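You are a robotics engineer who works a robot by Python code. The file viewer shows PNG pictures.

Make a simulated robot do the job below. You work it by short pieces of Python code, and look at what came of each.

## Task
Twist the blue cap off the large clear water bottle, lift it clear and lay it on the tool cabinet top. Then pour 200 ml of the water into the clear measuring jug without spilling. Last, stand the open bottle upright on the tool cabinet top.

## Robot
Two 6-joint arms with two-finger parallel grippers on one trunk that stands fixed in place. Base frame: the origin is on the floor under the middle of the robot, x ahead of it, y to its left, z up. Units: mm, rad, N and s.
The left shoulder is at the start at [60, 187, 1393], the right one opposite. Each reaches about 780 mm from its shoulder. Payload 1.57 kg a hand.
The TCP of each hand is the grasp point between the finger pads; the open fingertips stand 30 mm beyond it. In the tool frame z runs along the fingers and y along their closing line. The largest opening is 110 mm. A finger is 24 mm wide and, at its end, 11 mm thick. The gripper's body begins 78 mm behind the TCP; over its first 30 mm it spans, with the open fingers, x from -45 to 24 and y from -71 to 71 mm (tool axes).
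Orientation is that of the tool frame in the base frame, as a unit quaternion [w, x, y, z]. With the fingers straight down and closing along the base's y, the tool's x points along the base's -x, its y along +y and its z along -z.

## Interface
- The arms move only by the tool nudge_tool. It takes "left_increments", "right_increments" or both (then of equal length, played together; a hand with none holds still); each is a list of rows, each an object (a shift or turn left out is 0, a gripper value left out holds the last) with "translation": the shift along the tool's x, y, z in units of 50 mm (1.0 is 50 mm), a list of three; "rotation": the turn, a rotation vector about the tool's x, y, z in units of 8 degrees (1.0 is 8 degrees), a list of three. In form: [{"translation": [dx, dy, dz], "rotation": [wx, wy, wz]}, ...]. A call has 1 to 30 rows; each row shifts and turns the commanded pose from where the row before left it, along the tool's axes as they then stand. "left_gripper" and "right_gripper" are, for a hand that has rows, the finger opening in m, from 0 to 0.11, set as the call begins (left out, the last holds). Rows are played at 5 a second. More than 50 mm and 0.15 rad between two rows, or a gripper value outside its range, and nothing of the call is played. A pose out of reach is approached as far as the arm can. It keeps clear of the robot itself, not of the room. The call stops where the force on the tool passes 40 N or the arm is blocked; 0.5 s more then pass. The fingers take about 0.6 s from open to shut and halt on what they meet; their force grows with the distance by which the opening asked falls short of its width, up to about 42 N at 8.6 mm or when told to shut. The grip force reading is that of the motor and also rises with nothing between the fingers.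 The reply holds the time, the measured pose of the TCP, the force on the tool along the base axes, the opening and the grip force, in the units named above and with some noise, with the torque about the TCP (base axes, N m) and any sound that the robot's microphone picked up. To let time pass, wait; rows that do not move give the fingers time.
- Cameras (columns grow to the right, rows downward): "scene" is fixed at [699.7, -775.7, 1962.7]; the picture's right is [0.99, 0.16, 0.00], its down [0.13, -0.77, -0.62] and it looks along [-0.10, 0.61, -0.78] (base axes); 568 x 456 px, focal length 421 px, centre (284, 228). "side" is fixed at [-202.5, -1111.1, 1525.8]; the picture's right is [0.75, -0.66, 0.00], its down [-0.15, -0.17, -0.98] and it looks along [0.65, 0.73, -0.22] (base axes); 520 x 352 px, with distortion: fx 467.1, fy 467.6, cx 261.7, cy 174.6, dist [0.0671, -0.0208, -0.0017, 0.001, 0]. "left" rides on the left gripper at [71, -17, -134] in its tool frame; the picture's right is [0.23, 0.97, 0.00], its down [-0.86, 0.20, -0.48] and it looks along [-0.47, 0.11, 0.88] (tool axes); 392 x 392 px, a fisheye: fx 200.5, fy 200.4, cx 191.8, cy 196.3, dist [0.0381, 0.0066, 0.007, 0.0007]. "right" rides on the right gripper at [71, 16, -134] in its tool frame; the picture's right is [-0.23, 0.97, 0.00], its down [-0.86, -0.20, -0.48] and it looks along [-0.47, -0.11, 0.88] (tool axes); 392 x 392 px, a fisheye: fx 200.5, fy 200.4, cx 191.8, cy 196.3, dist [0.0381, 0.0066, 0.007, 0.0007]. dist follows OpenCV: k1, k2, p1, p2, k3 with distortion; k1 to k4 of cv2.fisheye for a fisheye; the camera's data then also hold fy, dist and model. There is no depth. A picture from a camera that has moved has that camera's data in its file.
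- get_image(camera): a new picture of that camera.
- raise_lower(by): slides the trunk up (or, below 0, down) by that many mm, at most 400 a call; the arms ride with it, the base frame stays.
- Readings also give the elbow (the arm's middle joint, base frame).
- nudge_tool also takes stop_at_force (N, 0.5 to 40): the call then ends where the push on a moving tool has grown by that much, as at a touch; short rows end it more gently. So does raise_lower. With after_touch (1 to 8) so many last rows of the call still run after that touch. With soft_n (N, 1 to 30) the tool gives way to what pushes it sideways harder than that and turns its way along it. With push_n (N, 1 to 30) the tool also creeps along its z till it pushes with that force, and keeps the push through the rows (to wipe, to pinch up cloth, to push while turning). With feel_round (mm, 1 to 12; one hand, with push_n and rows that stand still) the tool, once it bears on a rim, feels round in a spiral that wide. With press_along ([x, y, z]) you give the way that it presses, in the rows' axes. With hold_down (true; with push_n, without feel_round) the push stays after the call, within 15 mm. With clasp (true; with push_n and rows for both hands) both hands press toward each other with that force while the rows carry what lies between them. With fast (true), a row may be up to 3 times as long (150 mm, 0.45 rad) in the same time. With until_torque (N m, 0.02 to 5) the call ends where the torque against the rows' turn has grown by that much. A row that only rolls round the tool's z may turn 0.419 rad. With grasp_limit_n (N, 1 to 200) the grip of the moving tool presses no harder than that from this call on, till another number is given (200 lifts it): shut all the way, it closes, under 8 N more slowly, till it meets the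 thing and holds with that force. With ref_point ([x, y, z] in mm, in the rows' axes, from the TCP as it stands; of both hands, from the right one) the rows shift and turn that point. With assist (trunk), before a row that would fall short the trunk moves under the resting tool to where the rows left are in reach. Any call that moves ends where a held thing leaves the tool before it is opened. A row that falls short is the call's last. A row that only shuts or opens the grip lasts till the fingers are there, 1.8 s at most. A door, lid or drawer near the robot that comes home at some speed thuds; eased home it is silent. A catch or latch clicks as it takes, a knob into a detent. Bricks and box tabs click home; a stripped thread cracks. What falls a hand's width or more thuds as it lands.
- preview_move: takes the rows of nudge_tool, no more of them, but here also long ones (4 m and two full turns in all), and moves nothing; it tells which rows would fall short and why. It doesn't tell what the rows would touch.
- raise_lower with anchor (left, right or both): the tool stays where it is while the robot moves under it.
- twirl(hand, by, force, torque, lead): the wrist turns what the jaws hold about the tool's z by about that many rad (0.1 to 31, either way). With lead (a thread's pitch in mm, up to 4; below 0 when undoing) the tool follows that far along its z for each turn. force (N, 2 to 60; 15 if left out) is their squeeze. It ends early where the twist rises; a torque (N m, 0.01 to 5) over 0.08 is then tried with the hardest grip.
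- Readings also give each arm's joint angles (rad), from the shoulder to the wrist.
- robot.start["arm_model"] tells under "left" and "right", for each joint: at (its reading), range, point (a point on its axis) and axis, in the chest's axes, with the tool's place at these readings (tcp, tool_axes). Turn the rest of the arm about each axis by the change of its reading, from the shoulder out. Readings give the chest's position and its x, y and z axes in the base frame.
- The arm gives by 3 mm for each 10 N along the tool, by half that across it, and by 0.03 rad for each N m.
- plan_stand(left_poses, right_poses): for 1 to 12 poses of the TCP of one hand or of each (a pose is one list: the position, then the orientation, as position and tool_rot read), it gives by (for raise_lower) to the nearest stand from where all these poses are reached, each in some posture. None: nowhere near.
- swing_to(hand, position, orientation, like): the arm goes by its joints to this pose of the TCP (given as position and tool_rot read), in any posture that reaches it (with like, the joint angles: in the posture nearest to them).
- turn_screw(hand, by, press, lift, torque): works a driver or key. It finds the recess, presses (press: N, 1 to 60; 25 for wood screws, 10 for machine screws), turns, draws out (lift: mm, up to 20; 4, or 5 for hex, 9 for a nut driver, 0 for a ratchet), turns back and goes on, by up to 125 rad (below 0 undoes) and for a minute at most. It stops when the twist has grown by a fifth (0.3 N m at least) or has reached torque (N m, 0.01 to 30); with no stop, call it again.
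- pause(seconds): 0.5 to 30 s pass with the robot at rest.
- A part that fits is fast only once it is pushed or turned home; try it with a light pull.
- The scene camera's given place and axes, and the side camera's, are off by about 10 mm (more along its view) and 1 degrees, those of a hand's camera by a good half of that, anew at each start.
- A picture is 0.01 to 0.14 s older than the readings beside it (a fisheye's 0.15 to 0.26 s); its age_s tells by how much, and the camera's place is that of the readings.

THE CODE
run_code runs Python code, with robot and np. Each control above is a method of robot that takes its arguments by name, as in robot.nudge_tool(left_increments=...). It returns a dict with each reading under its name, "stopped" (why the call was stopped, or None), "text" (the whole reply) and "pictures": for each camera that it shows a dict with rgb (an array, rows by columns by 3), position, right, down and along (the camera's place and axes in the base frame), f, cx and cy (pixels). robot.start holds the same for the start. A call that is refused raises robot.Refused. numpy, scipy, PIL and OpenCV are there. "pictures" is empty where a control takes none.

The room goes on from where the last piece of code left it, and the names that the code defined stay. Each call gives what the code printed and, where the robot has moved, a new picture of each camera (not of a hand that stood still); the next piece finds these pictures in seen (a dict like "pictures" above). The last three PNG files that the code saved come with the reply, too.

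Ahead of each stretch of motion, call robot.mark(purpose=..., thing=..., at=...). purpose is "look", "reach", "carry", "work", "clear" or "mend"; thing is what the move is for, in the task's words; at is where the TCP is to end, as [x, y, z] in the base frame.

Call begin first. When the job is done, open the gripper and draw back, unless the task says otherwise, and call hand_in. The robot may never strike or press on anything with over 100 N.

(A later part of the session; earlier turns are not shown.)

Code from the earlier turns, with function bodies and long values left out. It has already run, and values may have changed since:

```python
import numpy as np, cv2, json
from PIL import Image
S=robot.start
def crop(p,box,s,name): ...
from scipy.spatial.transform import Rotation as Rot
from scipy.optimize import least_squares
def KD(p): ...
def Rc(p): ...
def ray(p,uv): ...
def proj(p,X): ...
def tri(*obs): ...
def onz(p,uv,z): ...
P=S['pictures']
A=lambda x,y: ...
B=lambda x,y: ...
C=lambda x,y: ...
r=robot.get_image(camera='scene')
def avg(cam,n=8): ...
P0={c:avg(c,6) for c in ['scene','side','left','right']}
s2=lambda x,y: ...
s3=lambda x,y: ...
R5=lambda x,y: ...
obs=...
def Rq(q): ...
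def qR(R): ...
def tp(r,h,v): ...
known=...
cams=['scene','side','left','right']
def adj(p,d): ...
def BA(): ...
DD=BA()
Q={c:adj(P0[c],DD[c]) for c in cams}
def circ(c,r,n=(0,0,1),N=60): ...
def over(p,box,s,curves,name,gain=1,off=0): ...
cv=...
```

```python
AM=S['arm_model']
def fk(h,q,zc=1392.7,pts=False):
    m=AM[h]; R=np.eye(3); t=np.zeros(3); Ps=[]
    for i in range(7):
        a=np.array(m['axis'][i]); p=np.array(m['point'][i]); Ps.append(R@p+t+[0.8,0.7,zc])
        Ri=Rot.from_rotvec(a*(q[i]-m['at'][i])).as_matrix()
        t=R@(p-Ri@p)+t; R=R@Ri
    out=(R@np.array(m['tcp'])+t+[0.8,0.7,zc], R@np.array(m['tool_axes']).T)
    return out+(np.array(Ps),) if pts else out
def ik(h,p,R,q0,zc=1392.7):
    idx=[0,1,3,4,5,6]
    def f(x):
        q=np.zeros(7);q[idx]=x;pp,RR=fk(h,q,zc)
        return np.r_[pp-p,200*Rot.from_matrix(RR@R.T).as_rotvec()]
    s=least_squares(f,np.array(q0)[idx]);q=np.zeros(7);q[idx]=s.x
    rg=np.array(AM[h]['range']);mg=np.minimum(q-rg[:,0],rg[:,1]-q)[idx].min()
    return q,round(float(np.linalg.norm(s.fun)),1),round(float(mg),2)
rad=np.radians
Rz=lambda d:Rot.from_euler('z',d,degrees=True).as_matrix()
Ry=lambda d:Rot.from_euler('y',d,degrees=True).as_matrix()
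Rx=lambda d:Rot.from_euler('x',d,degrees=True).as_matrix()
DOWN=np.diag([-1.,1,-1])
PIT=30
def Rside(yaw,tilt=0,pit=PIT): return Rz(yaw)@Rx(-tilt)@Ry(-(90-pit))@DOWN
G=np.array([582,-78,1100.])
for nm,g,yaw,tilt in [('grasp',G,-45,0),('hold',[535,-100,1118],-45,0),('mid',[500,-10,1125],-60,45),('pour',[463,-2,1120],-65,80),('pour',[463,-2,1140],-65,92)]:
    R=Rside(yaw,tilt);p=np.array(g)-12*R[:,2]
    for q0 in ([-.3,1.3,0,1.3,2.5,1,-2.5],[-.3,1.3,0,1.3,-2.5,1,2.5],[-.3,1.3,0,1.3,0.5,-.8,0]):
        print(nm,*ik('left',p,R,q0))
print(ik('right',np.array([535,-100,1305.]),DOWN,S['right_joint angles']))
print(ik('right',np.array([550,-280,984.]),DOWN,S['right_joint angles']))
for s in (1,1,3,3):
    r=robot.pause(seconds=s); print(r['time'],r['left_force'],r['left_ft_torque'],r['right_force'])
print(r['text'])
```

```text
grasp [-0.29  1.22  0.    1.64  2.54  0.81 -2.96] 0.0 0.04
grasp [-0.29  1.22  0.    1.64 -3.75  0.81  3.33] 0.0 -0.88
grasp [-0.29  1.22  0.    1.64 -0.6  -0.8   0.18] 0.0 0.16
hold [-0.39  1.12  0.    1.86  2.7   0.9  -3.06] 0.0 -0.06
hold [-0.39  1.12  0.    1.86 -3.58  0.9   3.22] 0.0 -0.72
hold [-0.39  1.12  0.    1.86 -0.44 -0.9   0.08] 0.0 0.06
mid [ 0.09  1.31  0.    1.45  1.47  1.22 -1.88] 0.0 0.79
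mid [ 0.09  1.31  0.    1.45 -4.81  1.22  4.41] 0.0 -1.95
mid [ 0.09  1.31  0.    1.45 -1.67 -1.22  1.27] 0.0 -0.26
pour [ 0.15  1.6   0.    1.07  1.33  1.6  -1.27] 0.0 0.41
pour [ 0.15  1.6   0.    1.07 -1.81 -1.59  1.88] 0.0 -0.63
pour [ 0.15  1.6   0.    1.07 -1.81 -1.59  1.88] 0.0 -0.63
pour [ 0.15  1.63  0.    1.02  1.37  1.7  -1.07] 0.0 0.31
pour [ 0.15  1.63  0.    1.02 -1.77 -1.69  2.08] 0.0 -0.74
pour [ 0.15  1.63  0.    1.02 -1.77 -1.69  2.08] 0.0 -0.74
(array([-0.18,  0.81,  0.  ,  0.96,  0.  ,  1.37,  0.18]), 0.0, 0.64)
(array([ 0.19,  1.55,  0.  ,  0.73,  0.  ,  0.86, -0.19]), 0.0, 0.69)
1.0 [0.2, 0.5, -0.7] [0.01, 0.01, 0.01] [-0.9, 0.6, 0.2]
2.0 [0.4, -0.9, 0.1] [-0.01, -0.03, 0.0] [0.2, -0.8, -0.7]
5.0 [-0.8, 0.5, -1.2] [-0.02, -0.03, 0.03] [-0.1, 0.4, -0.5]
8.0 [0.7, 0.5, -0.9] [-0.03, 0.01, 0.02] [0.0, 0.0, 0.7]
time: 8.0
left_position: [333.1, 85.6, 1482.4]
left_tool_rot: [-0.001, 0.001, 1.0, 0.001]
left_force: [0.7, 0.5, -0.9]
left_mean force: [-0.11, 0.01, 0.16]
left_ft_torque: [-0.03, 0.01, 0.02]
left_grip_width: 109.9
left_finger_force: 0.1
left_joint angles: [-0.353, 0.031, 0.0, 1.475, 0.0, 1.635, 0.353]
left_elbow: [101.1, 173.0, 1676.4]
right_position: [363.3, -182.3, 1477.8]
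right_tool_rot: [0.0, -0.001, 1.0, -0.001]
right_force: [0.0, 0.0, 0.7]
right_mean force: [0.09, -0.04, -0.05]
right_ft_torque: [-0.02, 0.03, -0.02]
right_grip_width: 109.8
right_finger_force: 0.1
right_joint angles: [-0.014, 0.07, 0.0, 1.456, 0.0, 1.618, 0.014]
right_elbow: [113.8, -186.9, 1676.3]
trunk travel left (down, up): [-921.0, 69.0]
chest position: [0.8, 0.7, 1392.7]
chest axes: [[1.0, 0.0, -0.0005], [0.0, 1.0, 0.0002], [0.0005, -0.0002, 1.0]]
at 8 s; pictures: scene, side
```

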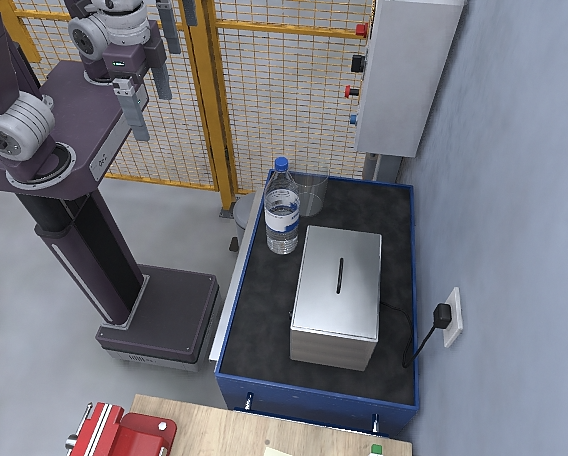

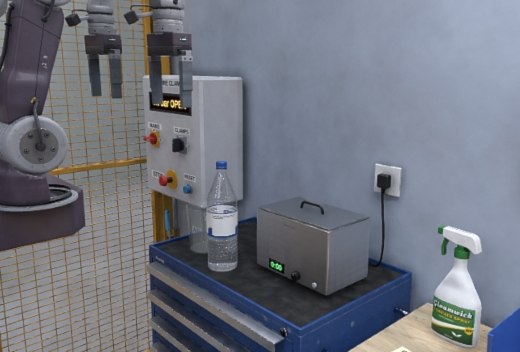

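```python
last=r
cmd={h:(np.array(S[h+'_position'],float),Rq(S[h+'_tool_rot'])) for h in('left','right')}
def ease(n): t=np.arange(1,n+1)/n; return t*t*(3-2*t)
def lerp(a,b,s):
    w=Rot.from_matrix(b[1]@a[1].T).as_rotvec()
    return (a[0]+(np.array(b[0])-a[0])*s, Rot.from_rotvec(w*s).as_matrix()@a[1])
def line(a,b,n): return [lerp(a,b,s) for s in ease(n)]
def rows(a,path):
    out=[]
    for b in path:
        out.append({'translation':[float(v) for v in a[1].T@(b[0]-a[0])/50],'rotation':[float(v) for v in Rot.from_matrix(a[1].T@b[1]).as_rotvec()/rad(8)]}); a=b
    return out
def meas(h,r=None):
    r=r or last; return np.array(r[h+'_position'],float),Rq(r[h+'_tool_rot'])
def show(r,hs=('left','right')):
    print('t',r.get('time'),'stopped',r['stopped'],'chest',r.get('chest position'),{k:v for k,v in r.items() if 'sound' in k or 'hear' in k})
    for h in hs:
        p,R=meas(h,r)
        print(h,p,'err',p-cmd[h][0],np.degrees(Rot.from_matrix(R@cmd[h][1].T).as_rotvec()),'F',r[h+'_force'],r.get(h+'_mean force'),'T',r[h+'_ft_torque'],'w',r[h+'_grip_width'],r[h+'_finger_force'],'q',r[h+'_joint angles'])
def go(left=None,right=None,**kw):
    global last
    a={}
    for h,pa in(('left',left),('right',right)):
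        if pa: a[h+'_increments']=rows(cmd[h],pa)
    last=robot.nudge_tool(**a,**kw)
    for h,pa in(('left',left),('right',right)):
        if pa: cmd[h]=pa[-1] if not last['stopped'] else meas(h)
    show(last); return last
def prev(left=None,right=None):
    a={h+'_increments':rows(cmd[h],pa) for h,pa in(('left',left),('right',right)) if pa}
    print(robot.preview_move(**a)['text'])
def sim(h,path,q=None,zc=None,every=1):
    q=last[h+'_joint angles'] if q is None else q
    for i,(p,R) in enumerate(path):
        q,e,m=ik(h,p,R,q,zc or last['chest position'][2])
        if i%every==0 or i==len(path)-1: print(i,p,q,e,m)
    return q
YAW=-58; G=np.array([582,-78,1096.]); Rg=Rside(YAW)
grasp=(G-12*Rg[:,2],Rg); pre=(G-135*Rg[:,2],Rg)
pa=line(cmd['left'],pre,16); pb=line(pre,grasp,8)
sim('left',pa+pb,every=2); prev(left=pa+pb)
```

```text
0 [ 334.71   84.88 1478.82] [-0.36  0.03  0.    1.5   0.    1.6   0.35] 0.0 0.34
2 [ 349.9    79.65 1452.97] [-0.34 -0.    0.    1.64  0.02  1.4   0.26] 0.0 0.31
4 [ 376.07   70.65 1408.44] [-0.3  -0.02  0.    1.86  0.09  1.06  0.05] 0.0 0.3
6 [ 408.84   59.38 1352.69] [-0.23  0.04  0.    2.09  0.32  0.64 -0.37] 0.0 0.36
8 [ 443.8    47.36 1293.21] [-0.14  0.24  0.    2.22  1.21  0.4  -1.5 ] 0.0 0.34
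10 [ 476.57   36.1  1237.46] [-0.05  0.54  0.    2.2   1.91  0.6  -2.48] 0.0 0.36
12 [ 502.75   27.1  1192.93] [ 0.    0.81  0.    2.07  1.99  0.82 -2.79] 0.0 0.21
14 [ 517.94   21.87 1167.08] [ 0.03  0.97  0.    1.93  1.96  0.93 -2.88] 0.0 0.12
16 [ 522.47   17.27 1160.86] [ 0.02  1.    0.    1.9   1.97  0.94 -2.89] 0.0 0.12
18 [ 537.91   -7.43 1144.04] [-0.05  1.08  0.    1.79  2.02  0.91 -2.86] 0.0 0.14
20 [ 558.63  -40.6  1121.46] [-0.13  1.18  0.    1.63  2.06  0.86 -2.8 ] 0.0 0.2
22 [ 574.07  -65.31 1104.64] [-0.18  1.27  0.    1.48  2.07  0.82 -2.75] 0.0 0.26
23 [ 576.49  -69.19 1102.  ] [-0.19  1.29  0.    1.45  2.07  0.81 -2.73] 0.0 0.27
every row is in reach
at 8 s; pictures: scene, side
```

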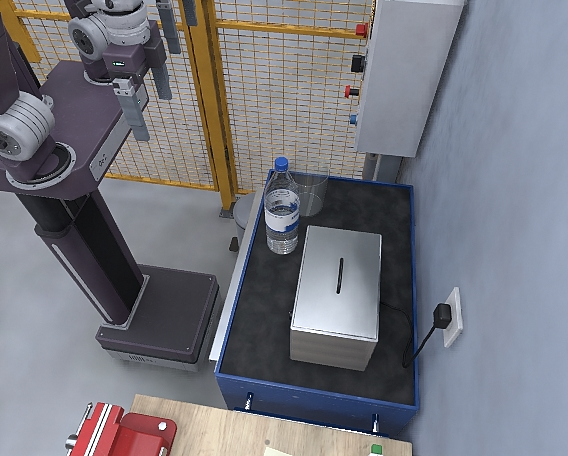

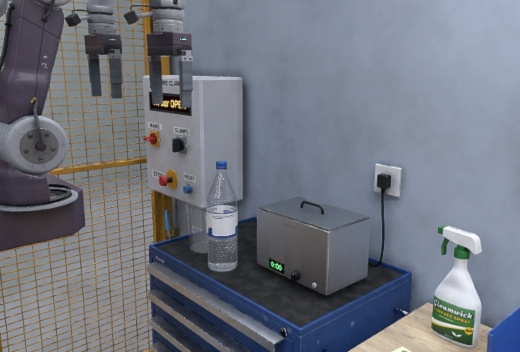

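```python
robot.mark(purpose='reach',thing='large clear water bottle',at=[float(v) for v in grasp[0]])
go(left=line(cmd['left'],pre,20),left_gripper=0.11)
P1={c:avg(c,6) for c in ['scene','side','left']}
cv=[circ((582,-78,z),r) for z,r in [(957,42),(1062,45),(1135,45),(1170,44),(1254,15.5),(1273,15.5)]]+[circ((631,76,957),50),circ((633,76,1096),60)]
over(P1['left'],(0,0,392,392),3,cv,'a.png')
crop(P1['scene'],(170,100,370,280),5,'b.png')
```

```text
t 13.0 stopped None chest [1.2, -0.2, 1393.1] {}
left [ 521.    23.3 1163.6] err [0.95 2.15 0.1 ] [-0.3   0.12  0.21] F [0.1, 0.6, 0.5] None T [0.01, 0.05, -0.04] w 109.9 0.0 q [0.04, 0.983, 0.0, 1.925, 1.955, 0.944, -2.887]
right [ 364.  -183.3 1476.9] err [ 0.5 -1.4 -0.5] [0. 0. 0.] F [0.3, 0.6, 0.5] None T [0.03, 0.02, -0.03] w 109.8 0.0 q [-0.016, 0.068, 0.0, 1.459, 0.0, 1.616, 0.016]
at 13 s; pictures: scene, left, side, a.png, b.png
```

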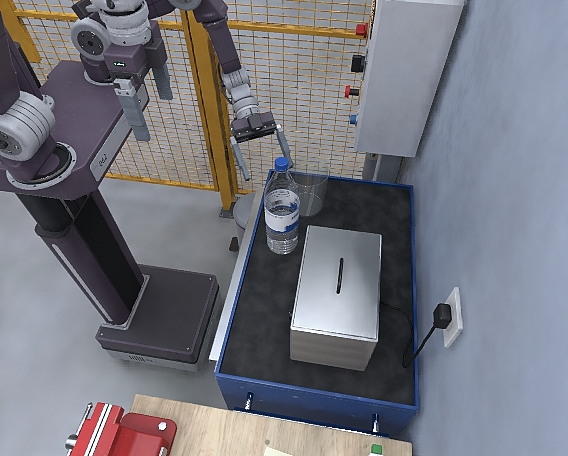

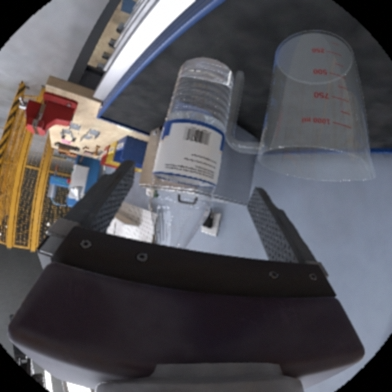

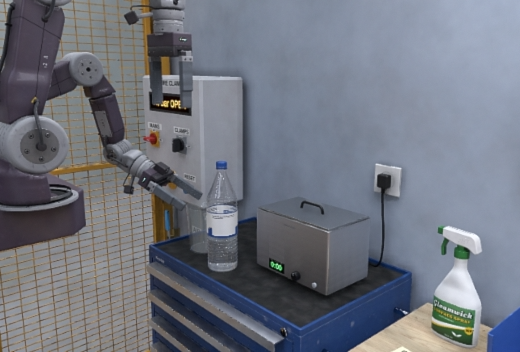

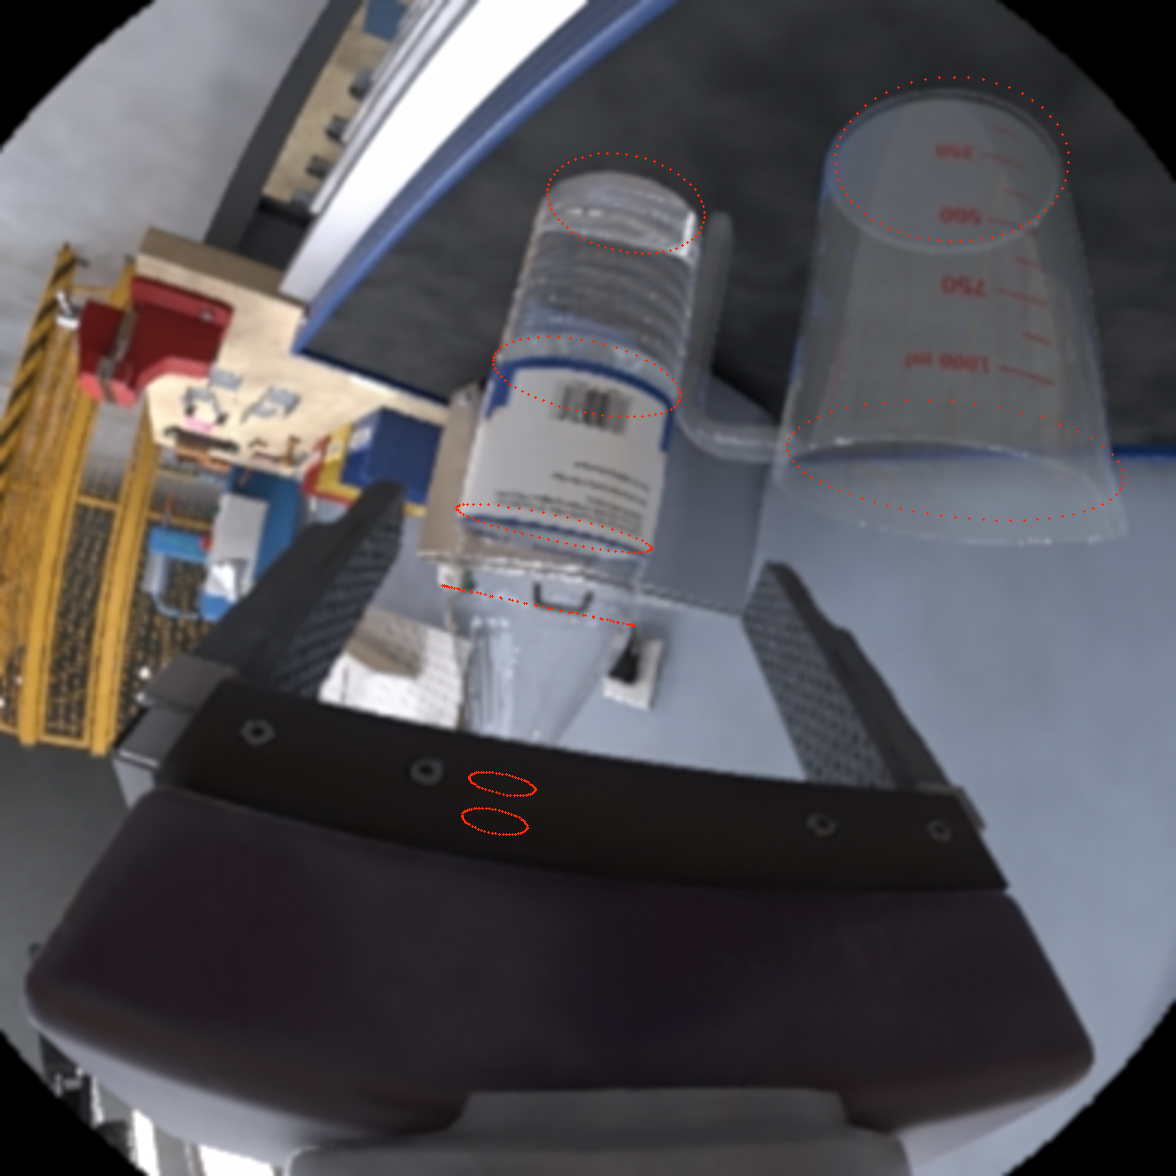

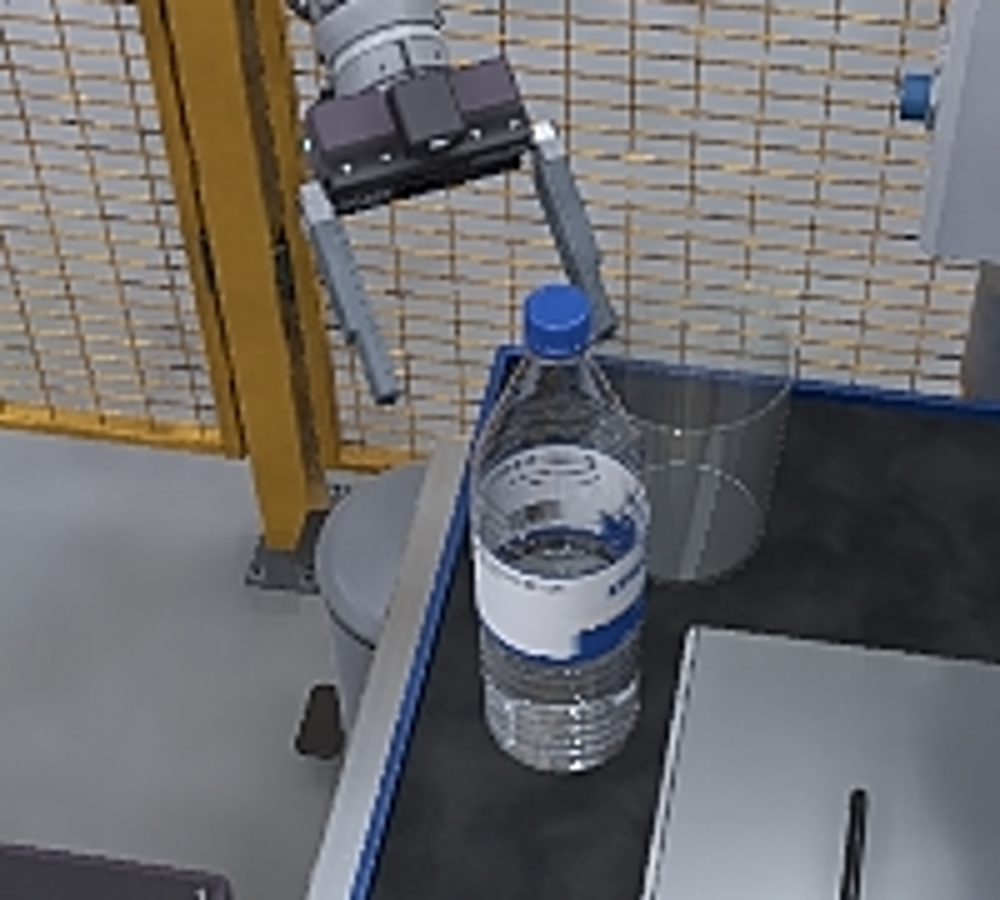

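```python
crop(P1['left'],(85,45,285,245),6,'a.png')
over(P1['left'],(215,15,392,200),6,[],'b.png',1.8,40)
crop(P1['side'],(130,150,250,280),8,'c.png')
r1=last
```

```text
at 13 s; pictures: a.png, b.png, c.png
```

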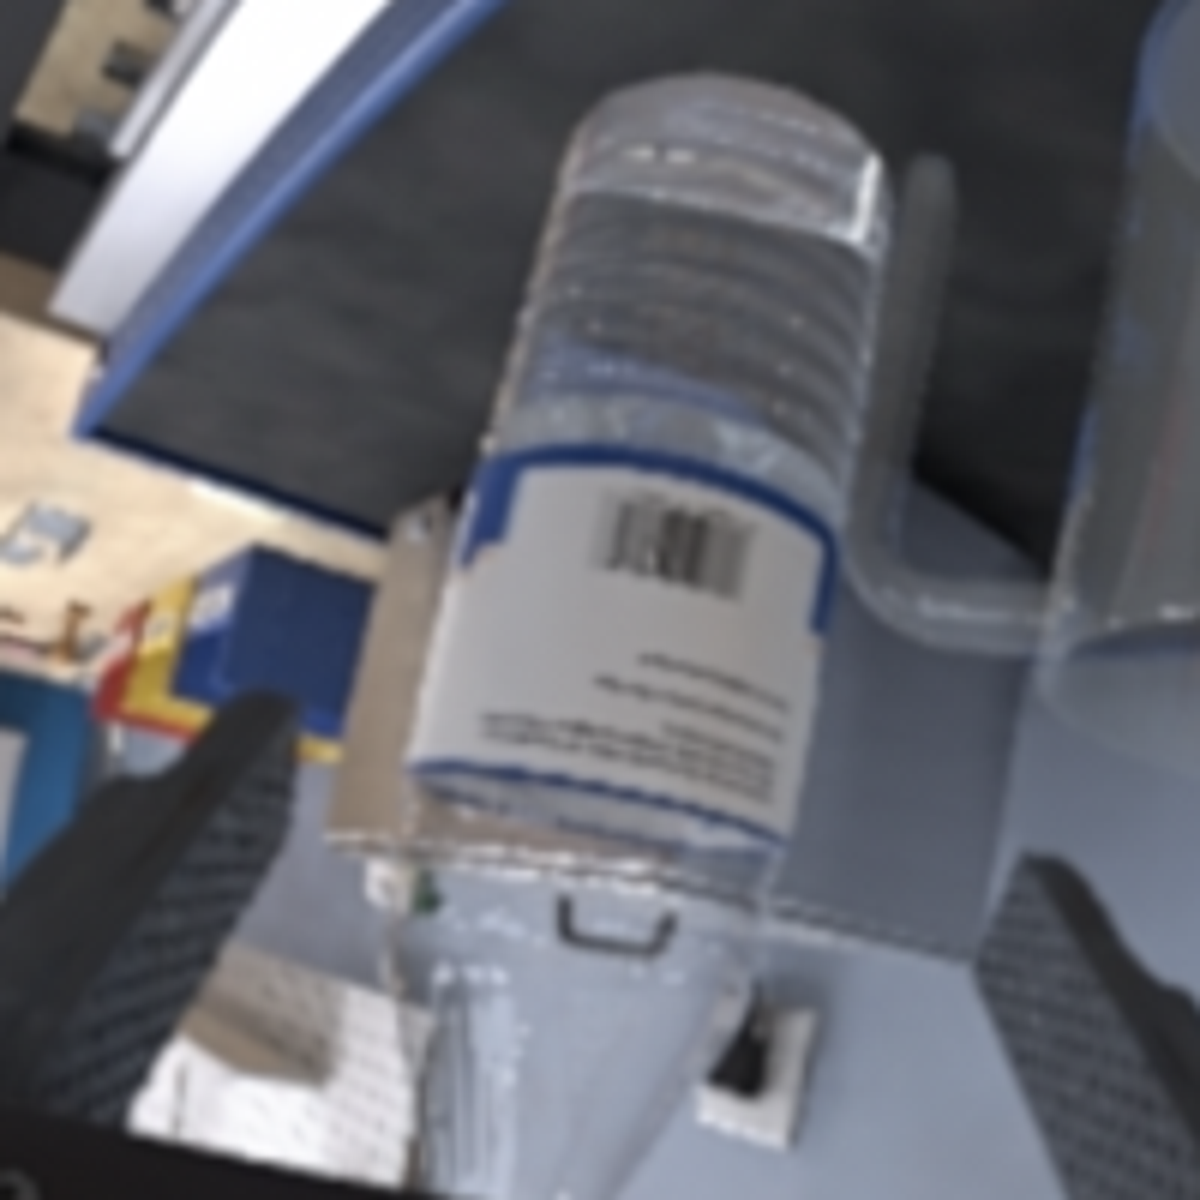

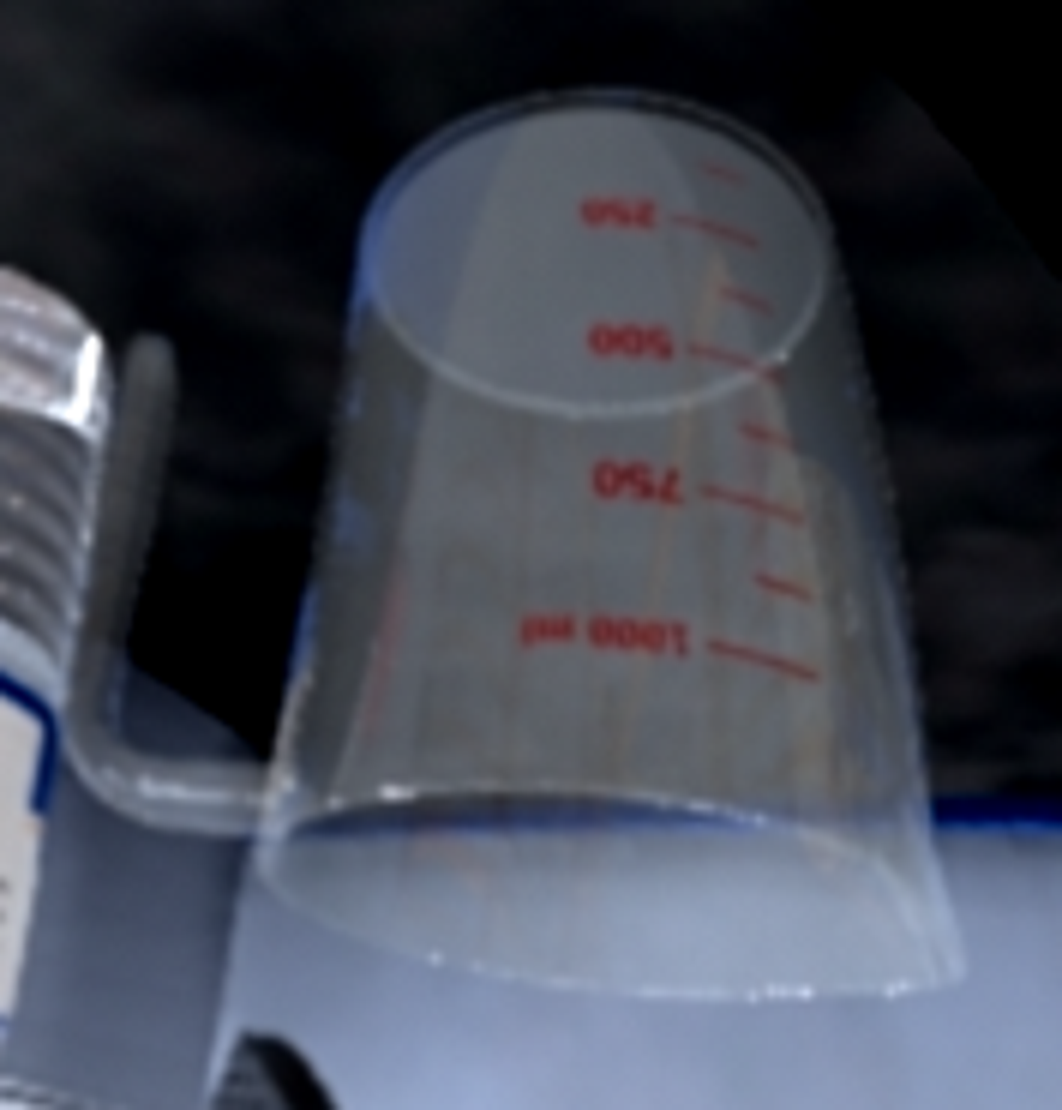

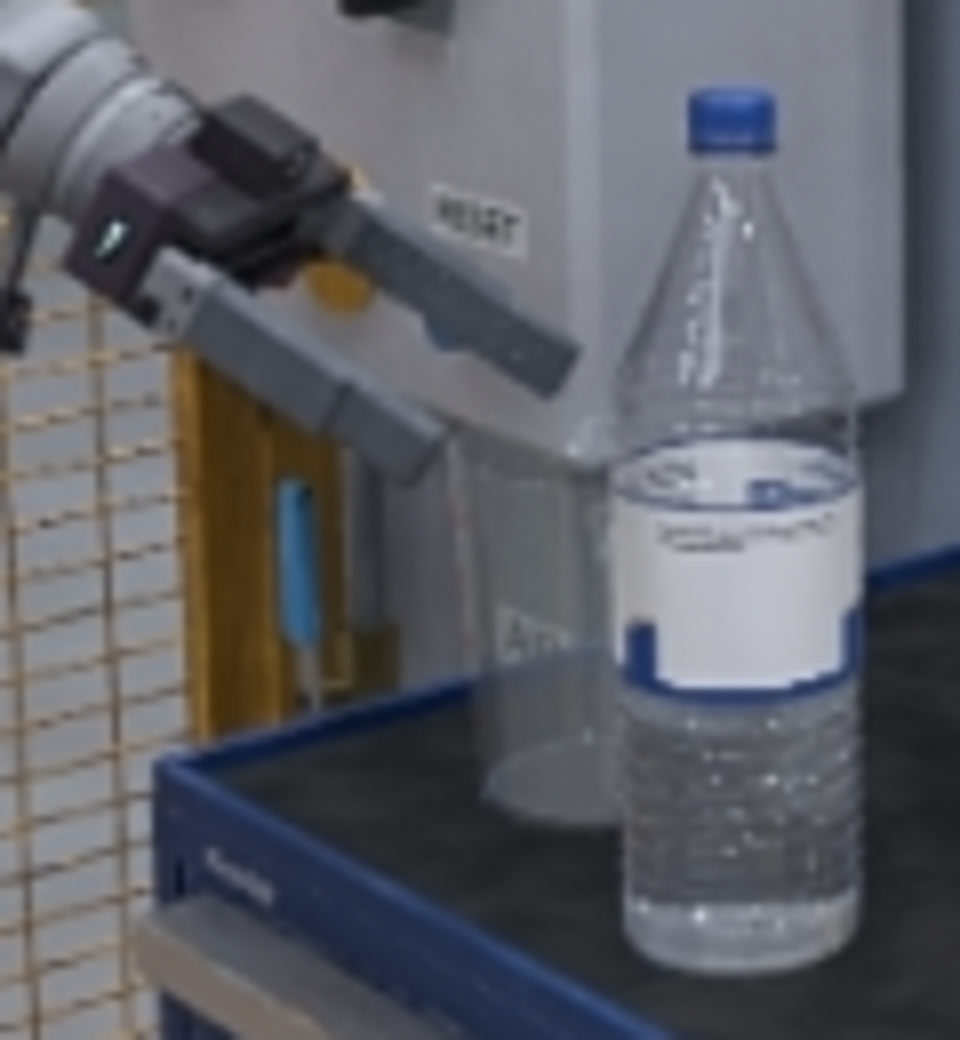

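```python
def adjc(p,d):
    q=dict(p); R0=Rc(p); R=R0@Rot.from_rotvec(d[3:]).as_matrix()
    q['position']=np.array(p['position'])+R0@d[:3]; q['right'],q['down'],q['along']=R.T; return q
V={c:(c,P0[c]) for c in cams}; V['L1']=('left',P1['left'])
a6=lambda x,y:(85+x/6,45+y/6); b6=lambda x,y:(215+x/6,15+y/6); c8=lambda x,y:(130+x/8,150+y/8); b5=lambda x,y:(170+x/5,100+y/5)
l10=lambda x,y:(110+x/10,160+y/10); s12=lambda x,y:(270+x/12,140+y/12); d12=lambda x,y:(175+x/12,190+y/12)
obs['FR']['L1']=a6(73,436); obs['bxFR']['L1']=a6(328,848); obs['bxBL']['L1']=a6(975,962); obs['btn']['L1']=a6(412,528)
known+=[(tp(r1,'left',[0,-60.5,30]),{'scene':b5(388,398),'side':c8(430,458)}),(tp(r1,'left',[0,56,30]),{'side':c8(565,373)}),
 (tp(r1,'left',[12,-55,30]),{'L1':a6(298,700)}),(tp(r1,'left',[-12,-55,30]),{'L1':a6(293,815)}),(tp(r1,'left',[12,55,30]),{'L1':a6(1022,853)}),(tp(r1,'left',[-12,55,30]),{'L1':a6(972,965)})]
cobs={'jrim':[('L1',b6(*u)) for u in [(258,860),(340,800),(400,792),(530,788),(700,803),(820,835),(330,920),(435,960),(600,990)]]+[('left',l10(*u)) for u in [(386,560),(420,660),(540,745),(590,440),(700,478),(762,570)]]+[('scene',s12(*u)) for u in [(427,558),(570,537),(680,460),(706,380),(320,525)]]+[('side',d12(245,243))],
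'jbase':[('L1',b6(*u)) for u in [(368,250),(450,140),(600,105),(750,145),(828,260),(783,358),(610,411),(450,375)]]+[('scene',s12(*u)) for u in [(430,630),(570,678),(635,770),(560,880),(430,912)]]+[('left',l10(*u)) for u in [(478,360),(610,255),(745,370),(600,480)]],
'ltop':[('L1',a6(*u)) for u in [(412,770),(600,788),(780,842)]]+[('side',c8(*u)) for u in [(735,507),(735,438),(611,477),(862,470)]]+[('scene',A(*u)) for u in [(365,412),(365,600),(241,505),(491,505)]],
'lbot':[('L1',a6(*u)) for u in [(485,462),(600,442),(720,468),(832,530)]]+[('side',c8(740,704)),('scene',A(365,722))],
'bbase':[('L1',a6(*u)) for u in [(600,105),(710,72),(820,105)]]+[('side',c8(742,973)),('scene',A(368,873)),('right',R5(615,290))]}
tobs=[('L1',a6(*u)) for u in [(410,750),(440,620),(785,830),(824,640),(540,240),(877,290)]]+[('side',c8(*u)) for u in [(613,560),(864,560)]]+[('scene',A(*u)) for u in [(245,600),(487,600)]]
def BA2():
    names=list(obs); n=len(names)
    X0=np.array([tri(*[(V[c][1],uv) for c,uv in obs[k].items()])[0] for k in names])
    g0=np.array([632,76,1100,60,960,50, 582,-78,45,1140,1065,958,41.])
    def res(x):
        D=x[:24].reshape(4,6); X=x[24:24+3*n].reshape(-1,3); g=x[24+3*n:]
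        Q={v:adjc(p,D[cams.index(c)]) for v,(c,p) in V.items()}; r=[]
        for i,c in enumerate(cams):
            k=1 if i<2 else .55
            r+=list(D[i,:3]/(np.array([7,7,14])*k))+list(D[i,3:]/(0.012*k))
        for j,k in enumerate(names):
            for c,uv in obs[k].items(): r+=list((proj(Q[c],X[j])[0]-uv)/0.7)
        for Xk,o in known:
            for c,uv in o.items(): r+=list((proj(Q[c],Xk)[0]-uv)/0.8)
        Z=dict(zip(names,X))
        for a,b in [('FL','FR'),('FR','BR'),('bxFL','bxBL'),('bxFL','bxFR'),('bxFR','bxBR'),('cbF','cbB')]: r.append((Z[a][2]-Z[b][2])/1.)
        cs={'jrim':(g[0],g[1],g[2],g[3]),'jbase':(g[0],g[1],g[4],g[5]),'ltop':(g[6],g[7],g[9],g[8]),'lbot':(g[6],g[7],g[10],g[8]),'bbase':(g[6],g[7],g[11],g[12])}
        for k,ol in cobs.items():
            cc=circ(cs[k][:3],cs[k][3],N=90); cache={}
            for v,uv in ol:
                if v not in cache: cache[v]=proj(Q[v],cc)
                U=cache[v]; e=U[1:]-U[:-1]; w=np.array(uv)-U[:-1]; t=np.clip((w*e).sum(1)/(e*e).sum(1),0,1)
                d=np.linalg.norm(w-t[:,None]*e,axis=1); j=d.argmin(); r.append(d[j]*np.sign(e[j,0]*w[j,1]-e[j,1]*w[j,0])/0.8)
        for v,uv in tobs:
            o,d=ray(Q[v],uv); d2=d[:2]/np.linalg.norm(d[:2]); w=g[6:8]-o[:2]; r.append((abs(d2[0]*w[1]-d2[1]*w[0])-g[8])/1.5)
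        r+=list((Z['cap'][:2]-g[6:8])/0.5)+[(g[4]-g[11]-2)/1.5]
        return np.array(r)
    s=least_squares(res,np.r_[np.zeros(24),X0.ravel(),g0],x_scale='jac',loss='soft_l1',max_nfev=25)
    D=s.x[:24].reshape(4,6); print(s.cost,np.abs(s.fun).max()); print(D*[1,1,1,57.3,57.3,57.3])
    for k,X in zip(names,s.x[24:24+3*n].reshape(-1,3)):
        if k in('FL','FR','bxFL','bxFR','cap','btn'): print(k,X)
    print(s.x[24+3*n:]); return dict(zip(cams,D)),s.x[24+3*n:]
DC,g=BA2()
cal=lambda c,p:adjc(p,DC[c])
L1=cal('left',P1['left']); L0=cal('left',P0['left'])
print('handle tip',tri((L1,a6(932,160)),(L0,l10(412,250))))
print('handle attach',tri((L1,a6(1045,640)),(L0,l10(435,475))))
print('handle corner',tri((L1,a6(880,610)),(L0,l10(345,400))))
```

```text
31.673556470055345 4.452551297007794
[[ 5.29  8.48 26.22 -1.03 -0.27 -0.03]
 [ 0.09 -6.23  3.72 -0.03  0.61 -0.42]
 [-0.9  -3.4  -1.13  0.05 -0.42  0.28]
 [-0.05  6.25  4.54 -0.73 -0.04  0.32]]
FL [492.38 193.23 969.4 ]
FR [ 492.23 -474.92  969.58]
bxFL [ 654.73 -148.61 1143.62]
bxFR [ 654.91 -411.46 1143.59]
cap [ 580.01  -80.97 1275.28]
btn [ 648.88 -375.71  988.97]
[ 626.87   71.69 1105.05   59.01  964.25   48.24  580.1   -81.04   44.32 1137.16 1066.37  962.68   40.81]
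handle tip (array([576.9 ,  -6.84, 991.91]), [0.3, 0.3])
handle attach (array([ 596.89,   21.92, 1097.51]), [0.6, 0.6])
handle corner (array([ 581.07,   -7.84, 1093.94]), [1.8, 1.8])
at 13 s; pictures: none, as the robot has not moved
```

```python
G=np.array([580,-81,1100.]); grasp=(G-12*Rg[:,2],Rg)
robot.mark(purpose='reach',thing='large clear water bottle',at=[float(v) for v in grasp[0]])
go(left=line(cmd['left'],(grasp[0]-[0.5,1.2,0],Rg),10))
if not last['stopped'] and np.linalg.norm(last['left_force'])<3:
    go(left=[cmd['left']]*1,left_gripper=0.0,grasp_limit_n=36)
print(last['text'])
```

```text
t 15.4 stopped None chest [1.4, -0.6, 1393.1] {}
left [ 573.9  -72.3 1108.2] err [-0.09  1.09  2.2 ] [0.04 0.   0.33] F [0.4, 0.0, 0.0] None T [0.01, -0.03, 0.02] w 109.9 0.1 q [-0.199, 1.251, 0.0, 1.501, 2.096, 0.813, -2.754]
right [ 363.8 -183.8 1476.9] err [ 0.3 -1.9 -0.5] [0. 0. 0.] F [0.3, 0.2, -0.7] None T [0.01, 0.0, 0.0] w 109.8 0.1 q [-0.016, 0.066, 0.0, 1.461, 0.0, 1.614, 0.016]
t 16.7 stopped None chest [1.6, -0.3, 1393.1] {}
left [ 573.1  -72.7 1108.5] err [-0.89  0.69  2.5 ] [0.19 0.15 0.18] F [1.4, 0.5, 0.2] [0.5, 0.37, 0.43] T [0.07, -0.11, 0.03] w 87.3 33.3 q [-0.201, 1.25, 0.0, 1.501, 2.094, 0.808, -2.749]
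right [ 364.  -183.4 1476.9] err [ 0.5 -1.5 -0.5] [0.   0.   0.11] F [0.0, -1.0, -0.3] [-0.15, 0.12, 0.11] T [0.0, -0.03, 0.03] w 109.8 0.1 q [-0.016, 0.066, 0.0, 1.461, 0.0, 1.614, 0.016]
time: 16.7
left_position: [573.1, -72.7, 1108.5]
left_tool_rot: [0.436, 0.419, 0.759, -0.241]
left_force: [1.4, 0.5, 0.2]
left_mean force: [0.5, 0.37, 0.43]
left_ft_torque: [0.07, -0.11, 0.03]
left_grip_width: 87.3
left_finger_force: 33.3
left_joint angles: [-0.201, 1.25, 0.0, 1.501, 2.094, 0.808, -2.749]
left_elbow: [337.5, 134.8, 1451.7]
right_position: [364.0, -183.4, 1476.9]
right_tool_rot: [0.0, -0.001, 1.0, -0.001]
right_force: [0.0, -1.0, -0.3]
right_mean force: [-0.15, 0.12, 0.11]
right_ft_torque: [0.0, -0.03, 0.03]
right_grip_width: 109.8
right_finger_force: 0.1
right_joint angles: [-0.016, 0.066, 0.0, 1.461, 0.0, 1.614, 0.016]
right_elbow: [112.7, -188.2, 1676.3]
left joints allow a turn about the tool's z of: [0.175, -5.76]
trunk travel left (down, up): [-921.0, 69.0]
chest position: [1.6, -0.3, 1393.1]
chest axes: [[1.0, 0.0001, -0.0016], [-0.0001, 1.0, 0.0002], [0.0016, -0.0002, 1.0]]
at 17 s; pictures: scene, left, side
```

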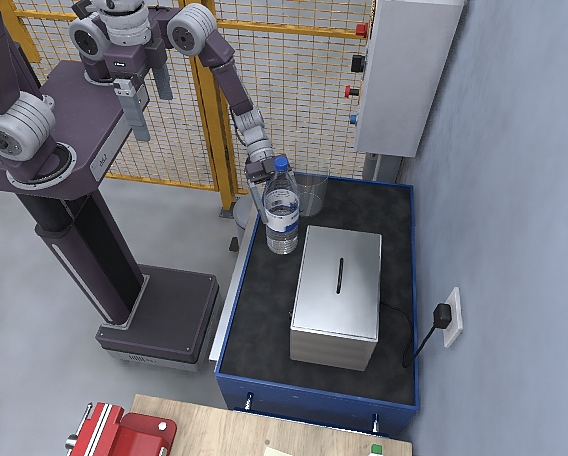

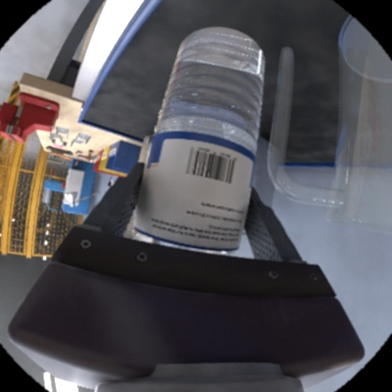

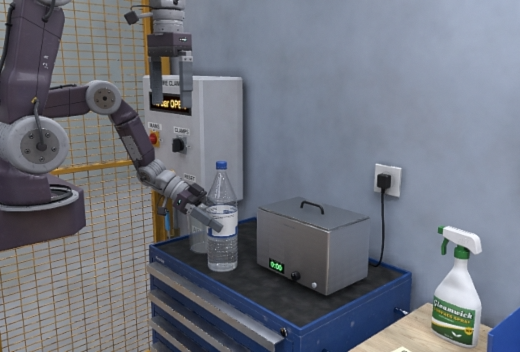

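```python
P2={c:avg(c,6) for c in ['scene','side','left']}; r2=last
pL,RL=meas('left')
u_t=RL.T@np.array([0,0,1.]); base_t=RL.T@(np.array([580,-81,962.])-pL); cap_t=RL.T@(np.array([580,-81,1275.3])-pL)
print(u_t,base_t,cap_t)
graspc=cmd['left']
def trap(n,k=3):
    v=np.minimum(np.minimum(np.arange(1,n+1),np.arange(n,0,-1))/(k+1),1.); return np.cumsum(v)/v.sum()
def bez(ps,s):
    ps=[np.array(p,float) for p in ps]
    while len(ps)>1: ps=[a+(b-a)*s for a,b in zip(ps[:-1],ps[1:])]
    return ps[0]
Rh=Rside(-62); hold=(np.array([535,-100,1118.])-12*Rh[:,2],Rh)
N=22
sl=np.r_[ease(14),np.ones(N-14)]
pl=[(bez([graspc[0],graspc[0]+[0,0,20],hold[0]+[10,5,2],hold[0]],s),lerp(graspc,hold,s)[1]) for s in sl]
prer=(np.array([535,-100,1350.]),Rz(-160)@DOWN)
pr=[lerp(cmd['right'],prer,s) for s in trap(N,2)]
sim('left',pl,every=10);sim('right',pr,every=10);prev(pl,pr)
robot.mark(purpose='reach',thing='blue cap',at=[535,-100,1305])
go(pl,pr,right_gripper=0.055)
```

```text
[-0.86 -0.   -0.5 ] [121.18   1.49  83.01] [-149.5     1.34  -74.75]
0 [ 573.97  -73.39 1106.86] [-0.2   1.27  0.    1.47  2.09  0.81 -2.74] 0.0 0.26
10 [ 534.57  -88.77 1124.6 ] [-0.24  1.17  0.    1.66  2.13  0.86 -2.83] 0.0 0.17
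20 [ 530.12  -90.82 1124.  ] [-0.25  1.17  0.    1.67  2.13  0.86 -2.84] 0.0 0.16
21 [ 530.12  -90.82 1124.  ] [-0.25  1.17  0.    1.67  2.13  0.86 -2.84] 0.0 0.16
0 [ 366.36 -180.53 1475.28] [-0.02  0.08  0.    1.45 -0.    1.61  0.07] 0.0 0.4
10 [ 449.25 -140.95 1413.7 ] [-0.12  0.39  0.    1.27 -0.    1.48  1.51] 0.0 0.52
20 [ 532.14 -101.36 1352.12] [-0.18  0.8   0.    0.81  0.    1.54  2.92] 0.0 0.08
21 [ 535. -100. 1350.] [-0.18  0.82  0.    0.78  0.    1.55  2.97] 0.0 0.03
every row is in reach
t 22.3 stopped None chest [3.9, 0.4, 1392.6] {}
left [ 531.2  -89.2 1125.3] err [1.08 1.62 1.3 ] [-0.04  0.14  0.08] F [-0.5, -0.2, -5.1] None T [0.06, 0.01, -0.01] w 87.2 33.0 q [-0.243, 1.148, 0.0, 1.693, 2.135, 0.864, -2.85]
right [ 535.  -100.1 1349.6] err [ 0.  -0.1 -0.4] [0.32 0.17 0.15] F [-1.0, 1.0, -0.7] None T [0.01, -0.01, -0.01] w 54.7 0.0 q [-0.18, 0.791, 0.0, 0.815, 0.005, 1.534, 2.971]
at 22 s; pictures: scene, right, left, side
```

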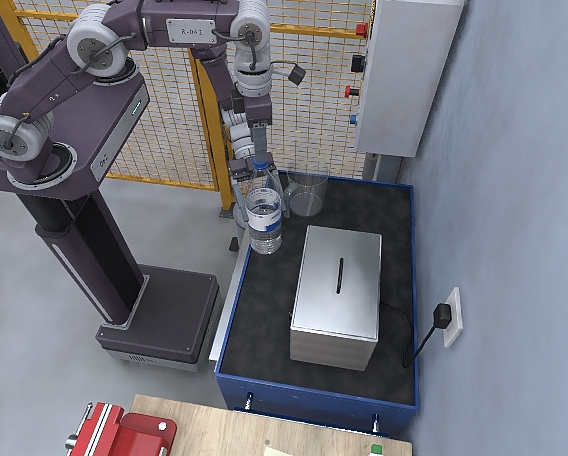

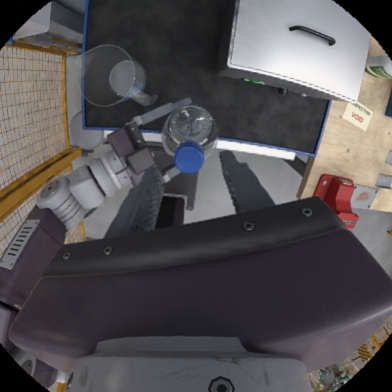

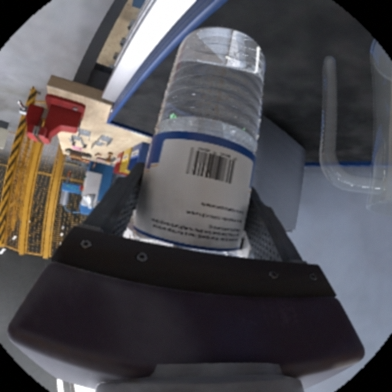

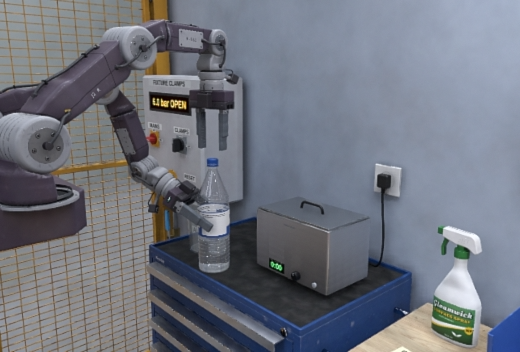

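```python
P3={c:avg(c,6) for c in cams}; r3=last
Q3={c:cal(c,P3[c]) for c in cams}
capw=tp(last,'left',cap_t); uw=meas('left')[1]@u_t; print(capw,uw)
def fing(r,h):
    w=r[h+'_grip_width']/2
    return [np.array([tp(r,h,[x,s*y,30]) for x in np.linspace(-12,12,7) for y in (w,w+11)]) for s in(-1,1)]
cv=[circ(capw,15.5,uw),circ(capw-19*uw,15.5,uw)]+fing(last,'right')
over(Q3['right'],(135,95,255,205),9,cv,'a.png')
over(Q3['side'],(180,125,245,190),14,cv,'b.png')
over(Q3['scene'],(230,125,295,190),14,cv,'c.png')
```

```text
[ 537.5   -97.28 1292.13] [0. 0. 1.]
at 22 s; pictures: a.png, b.png, c.png
```

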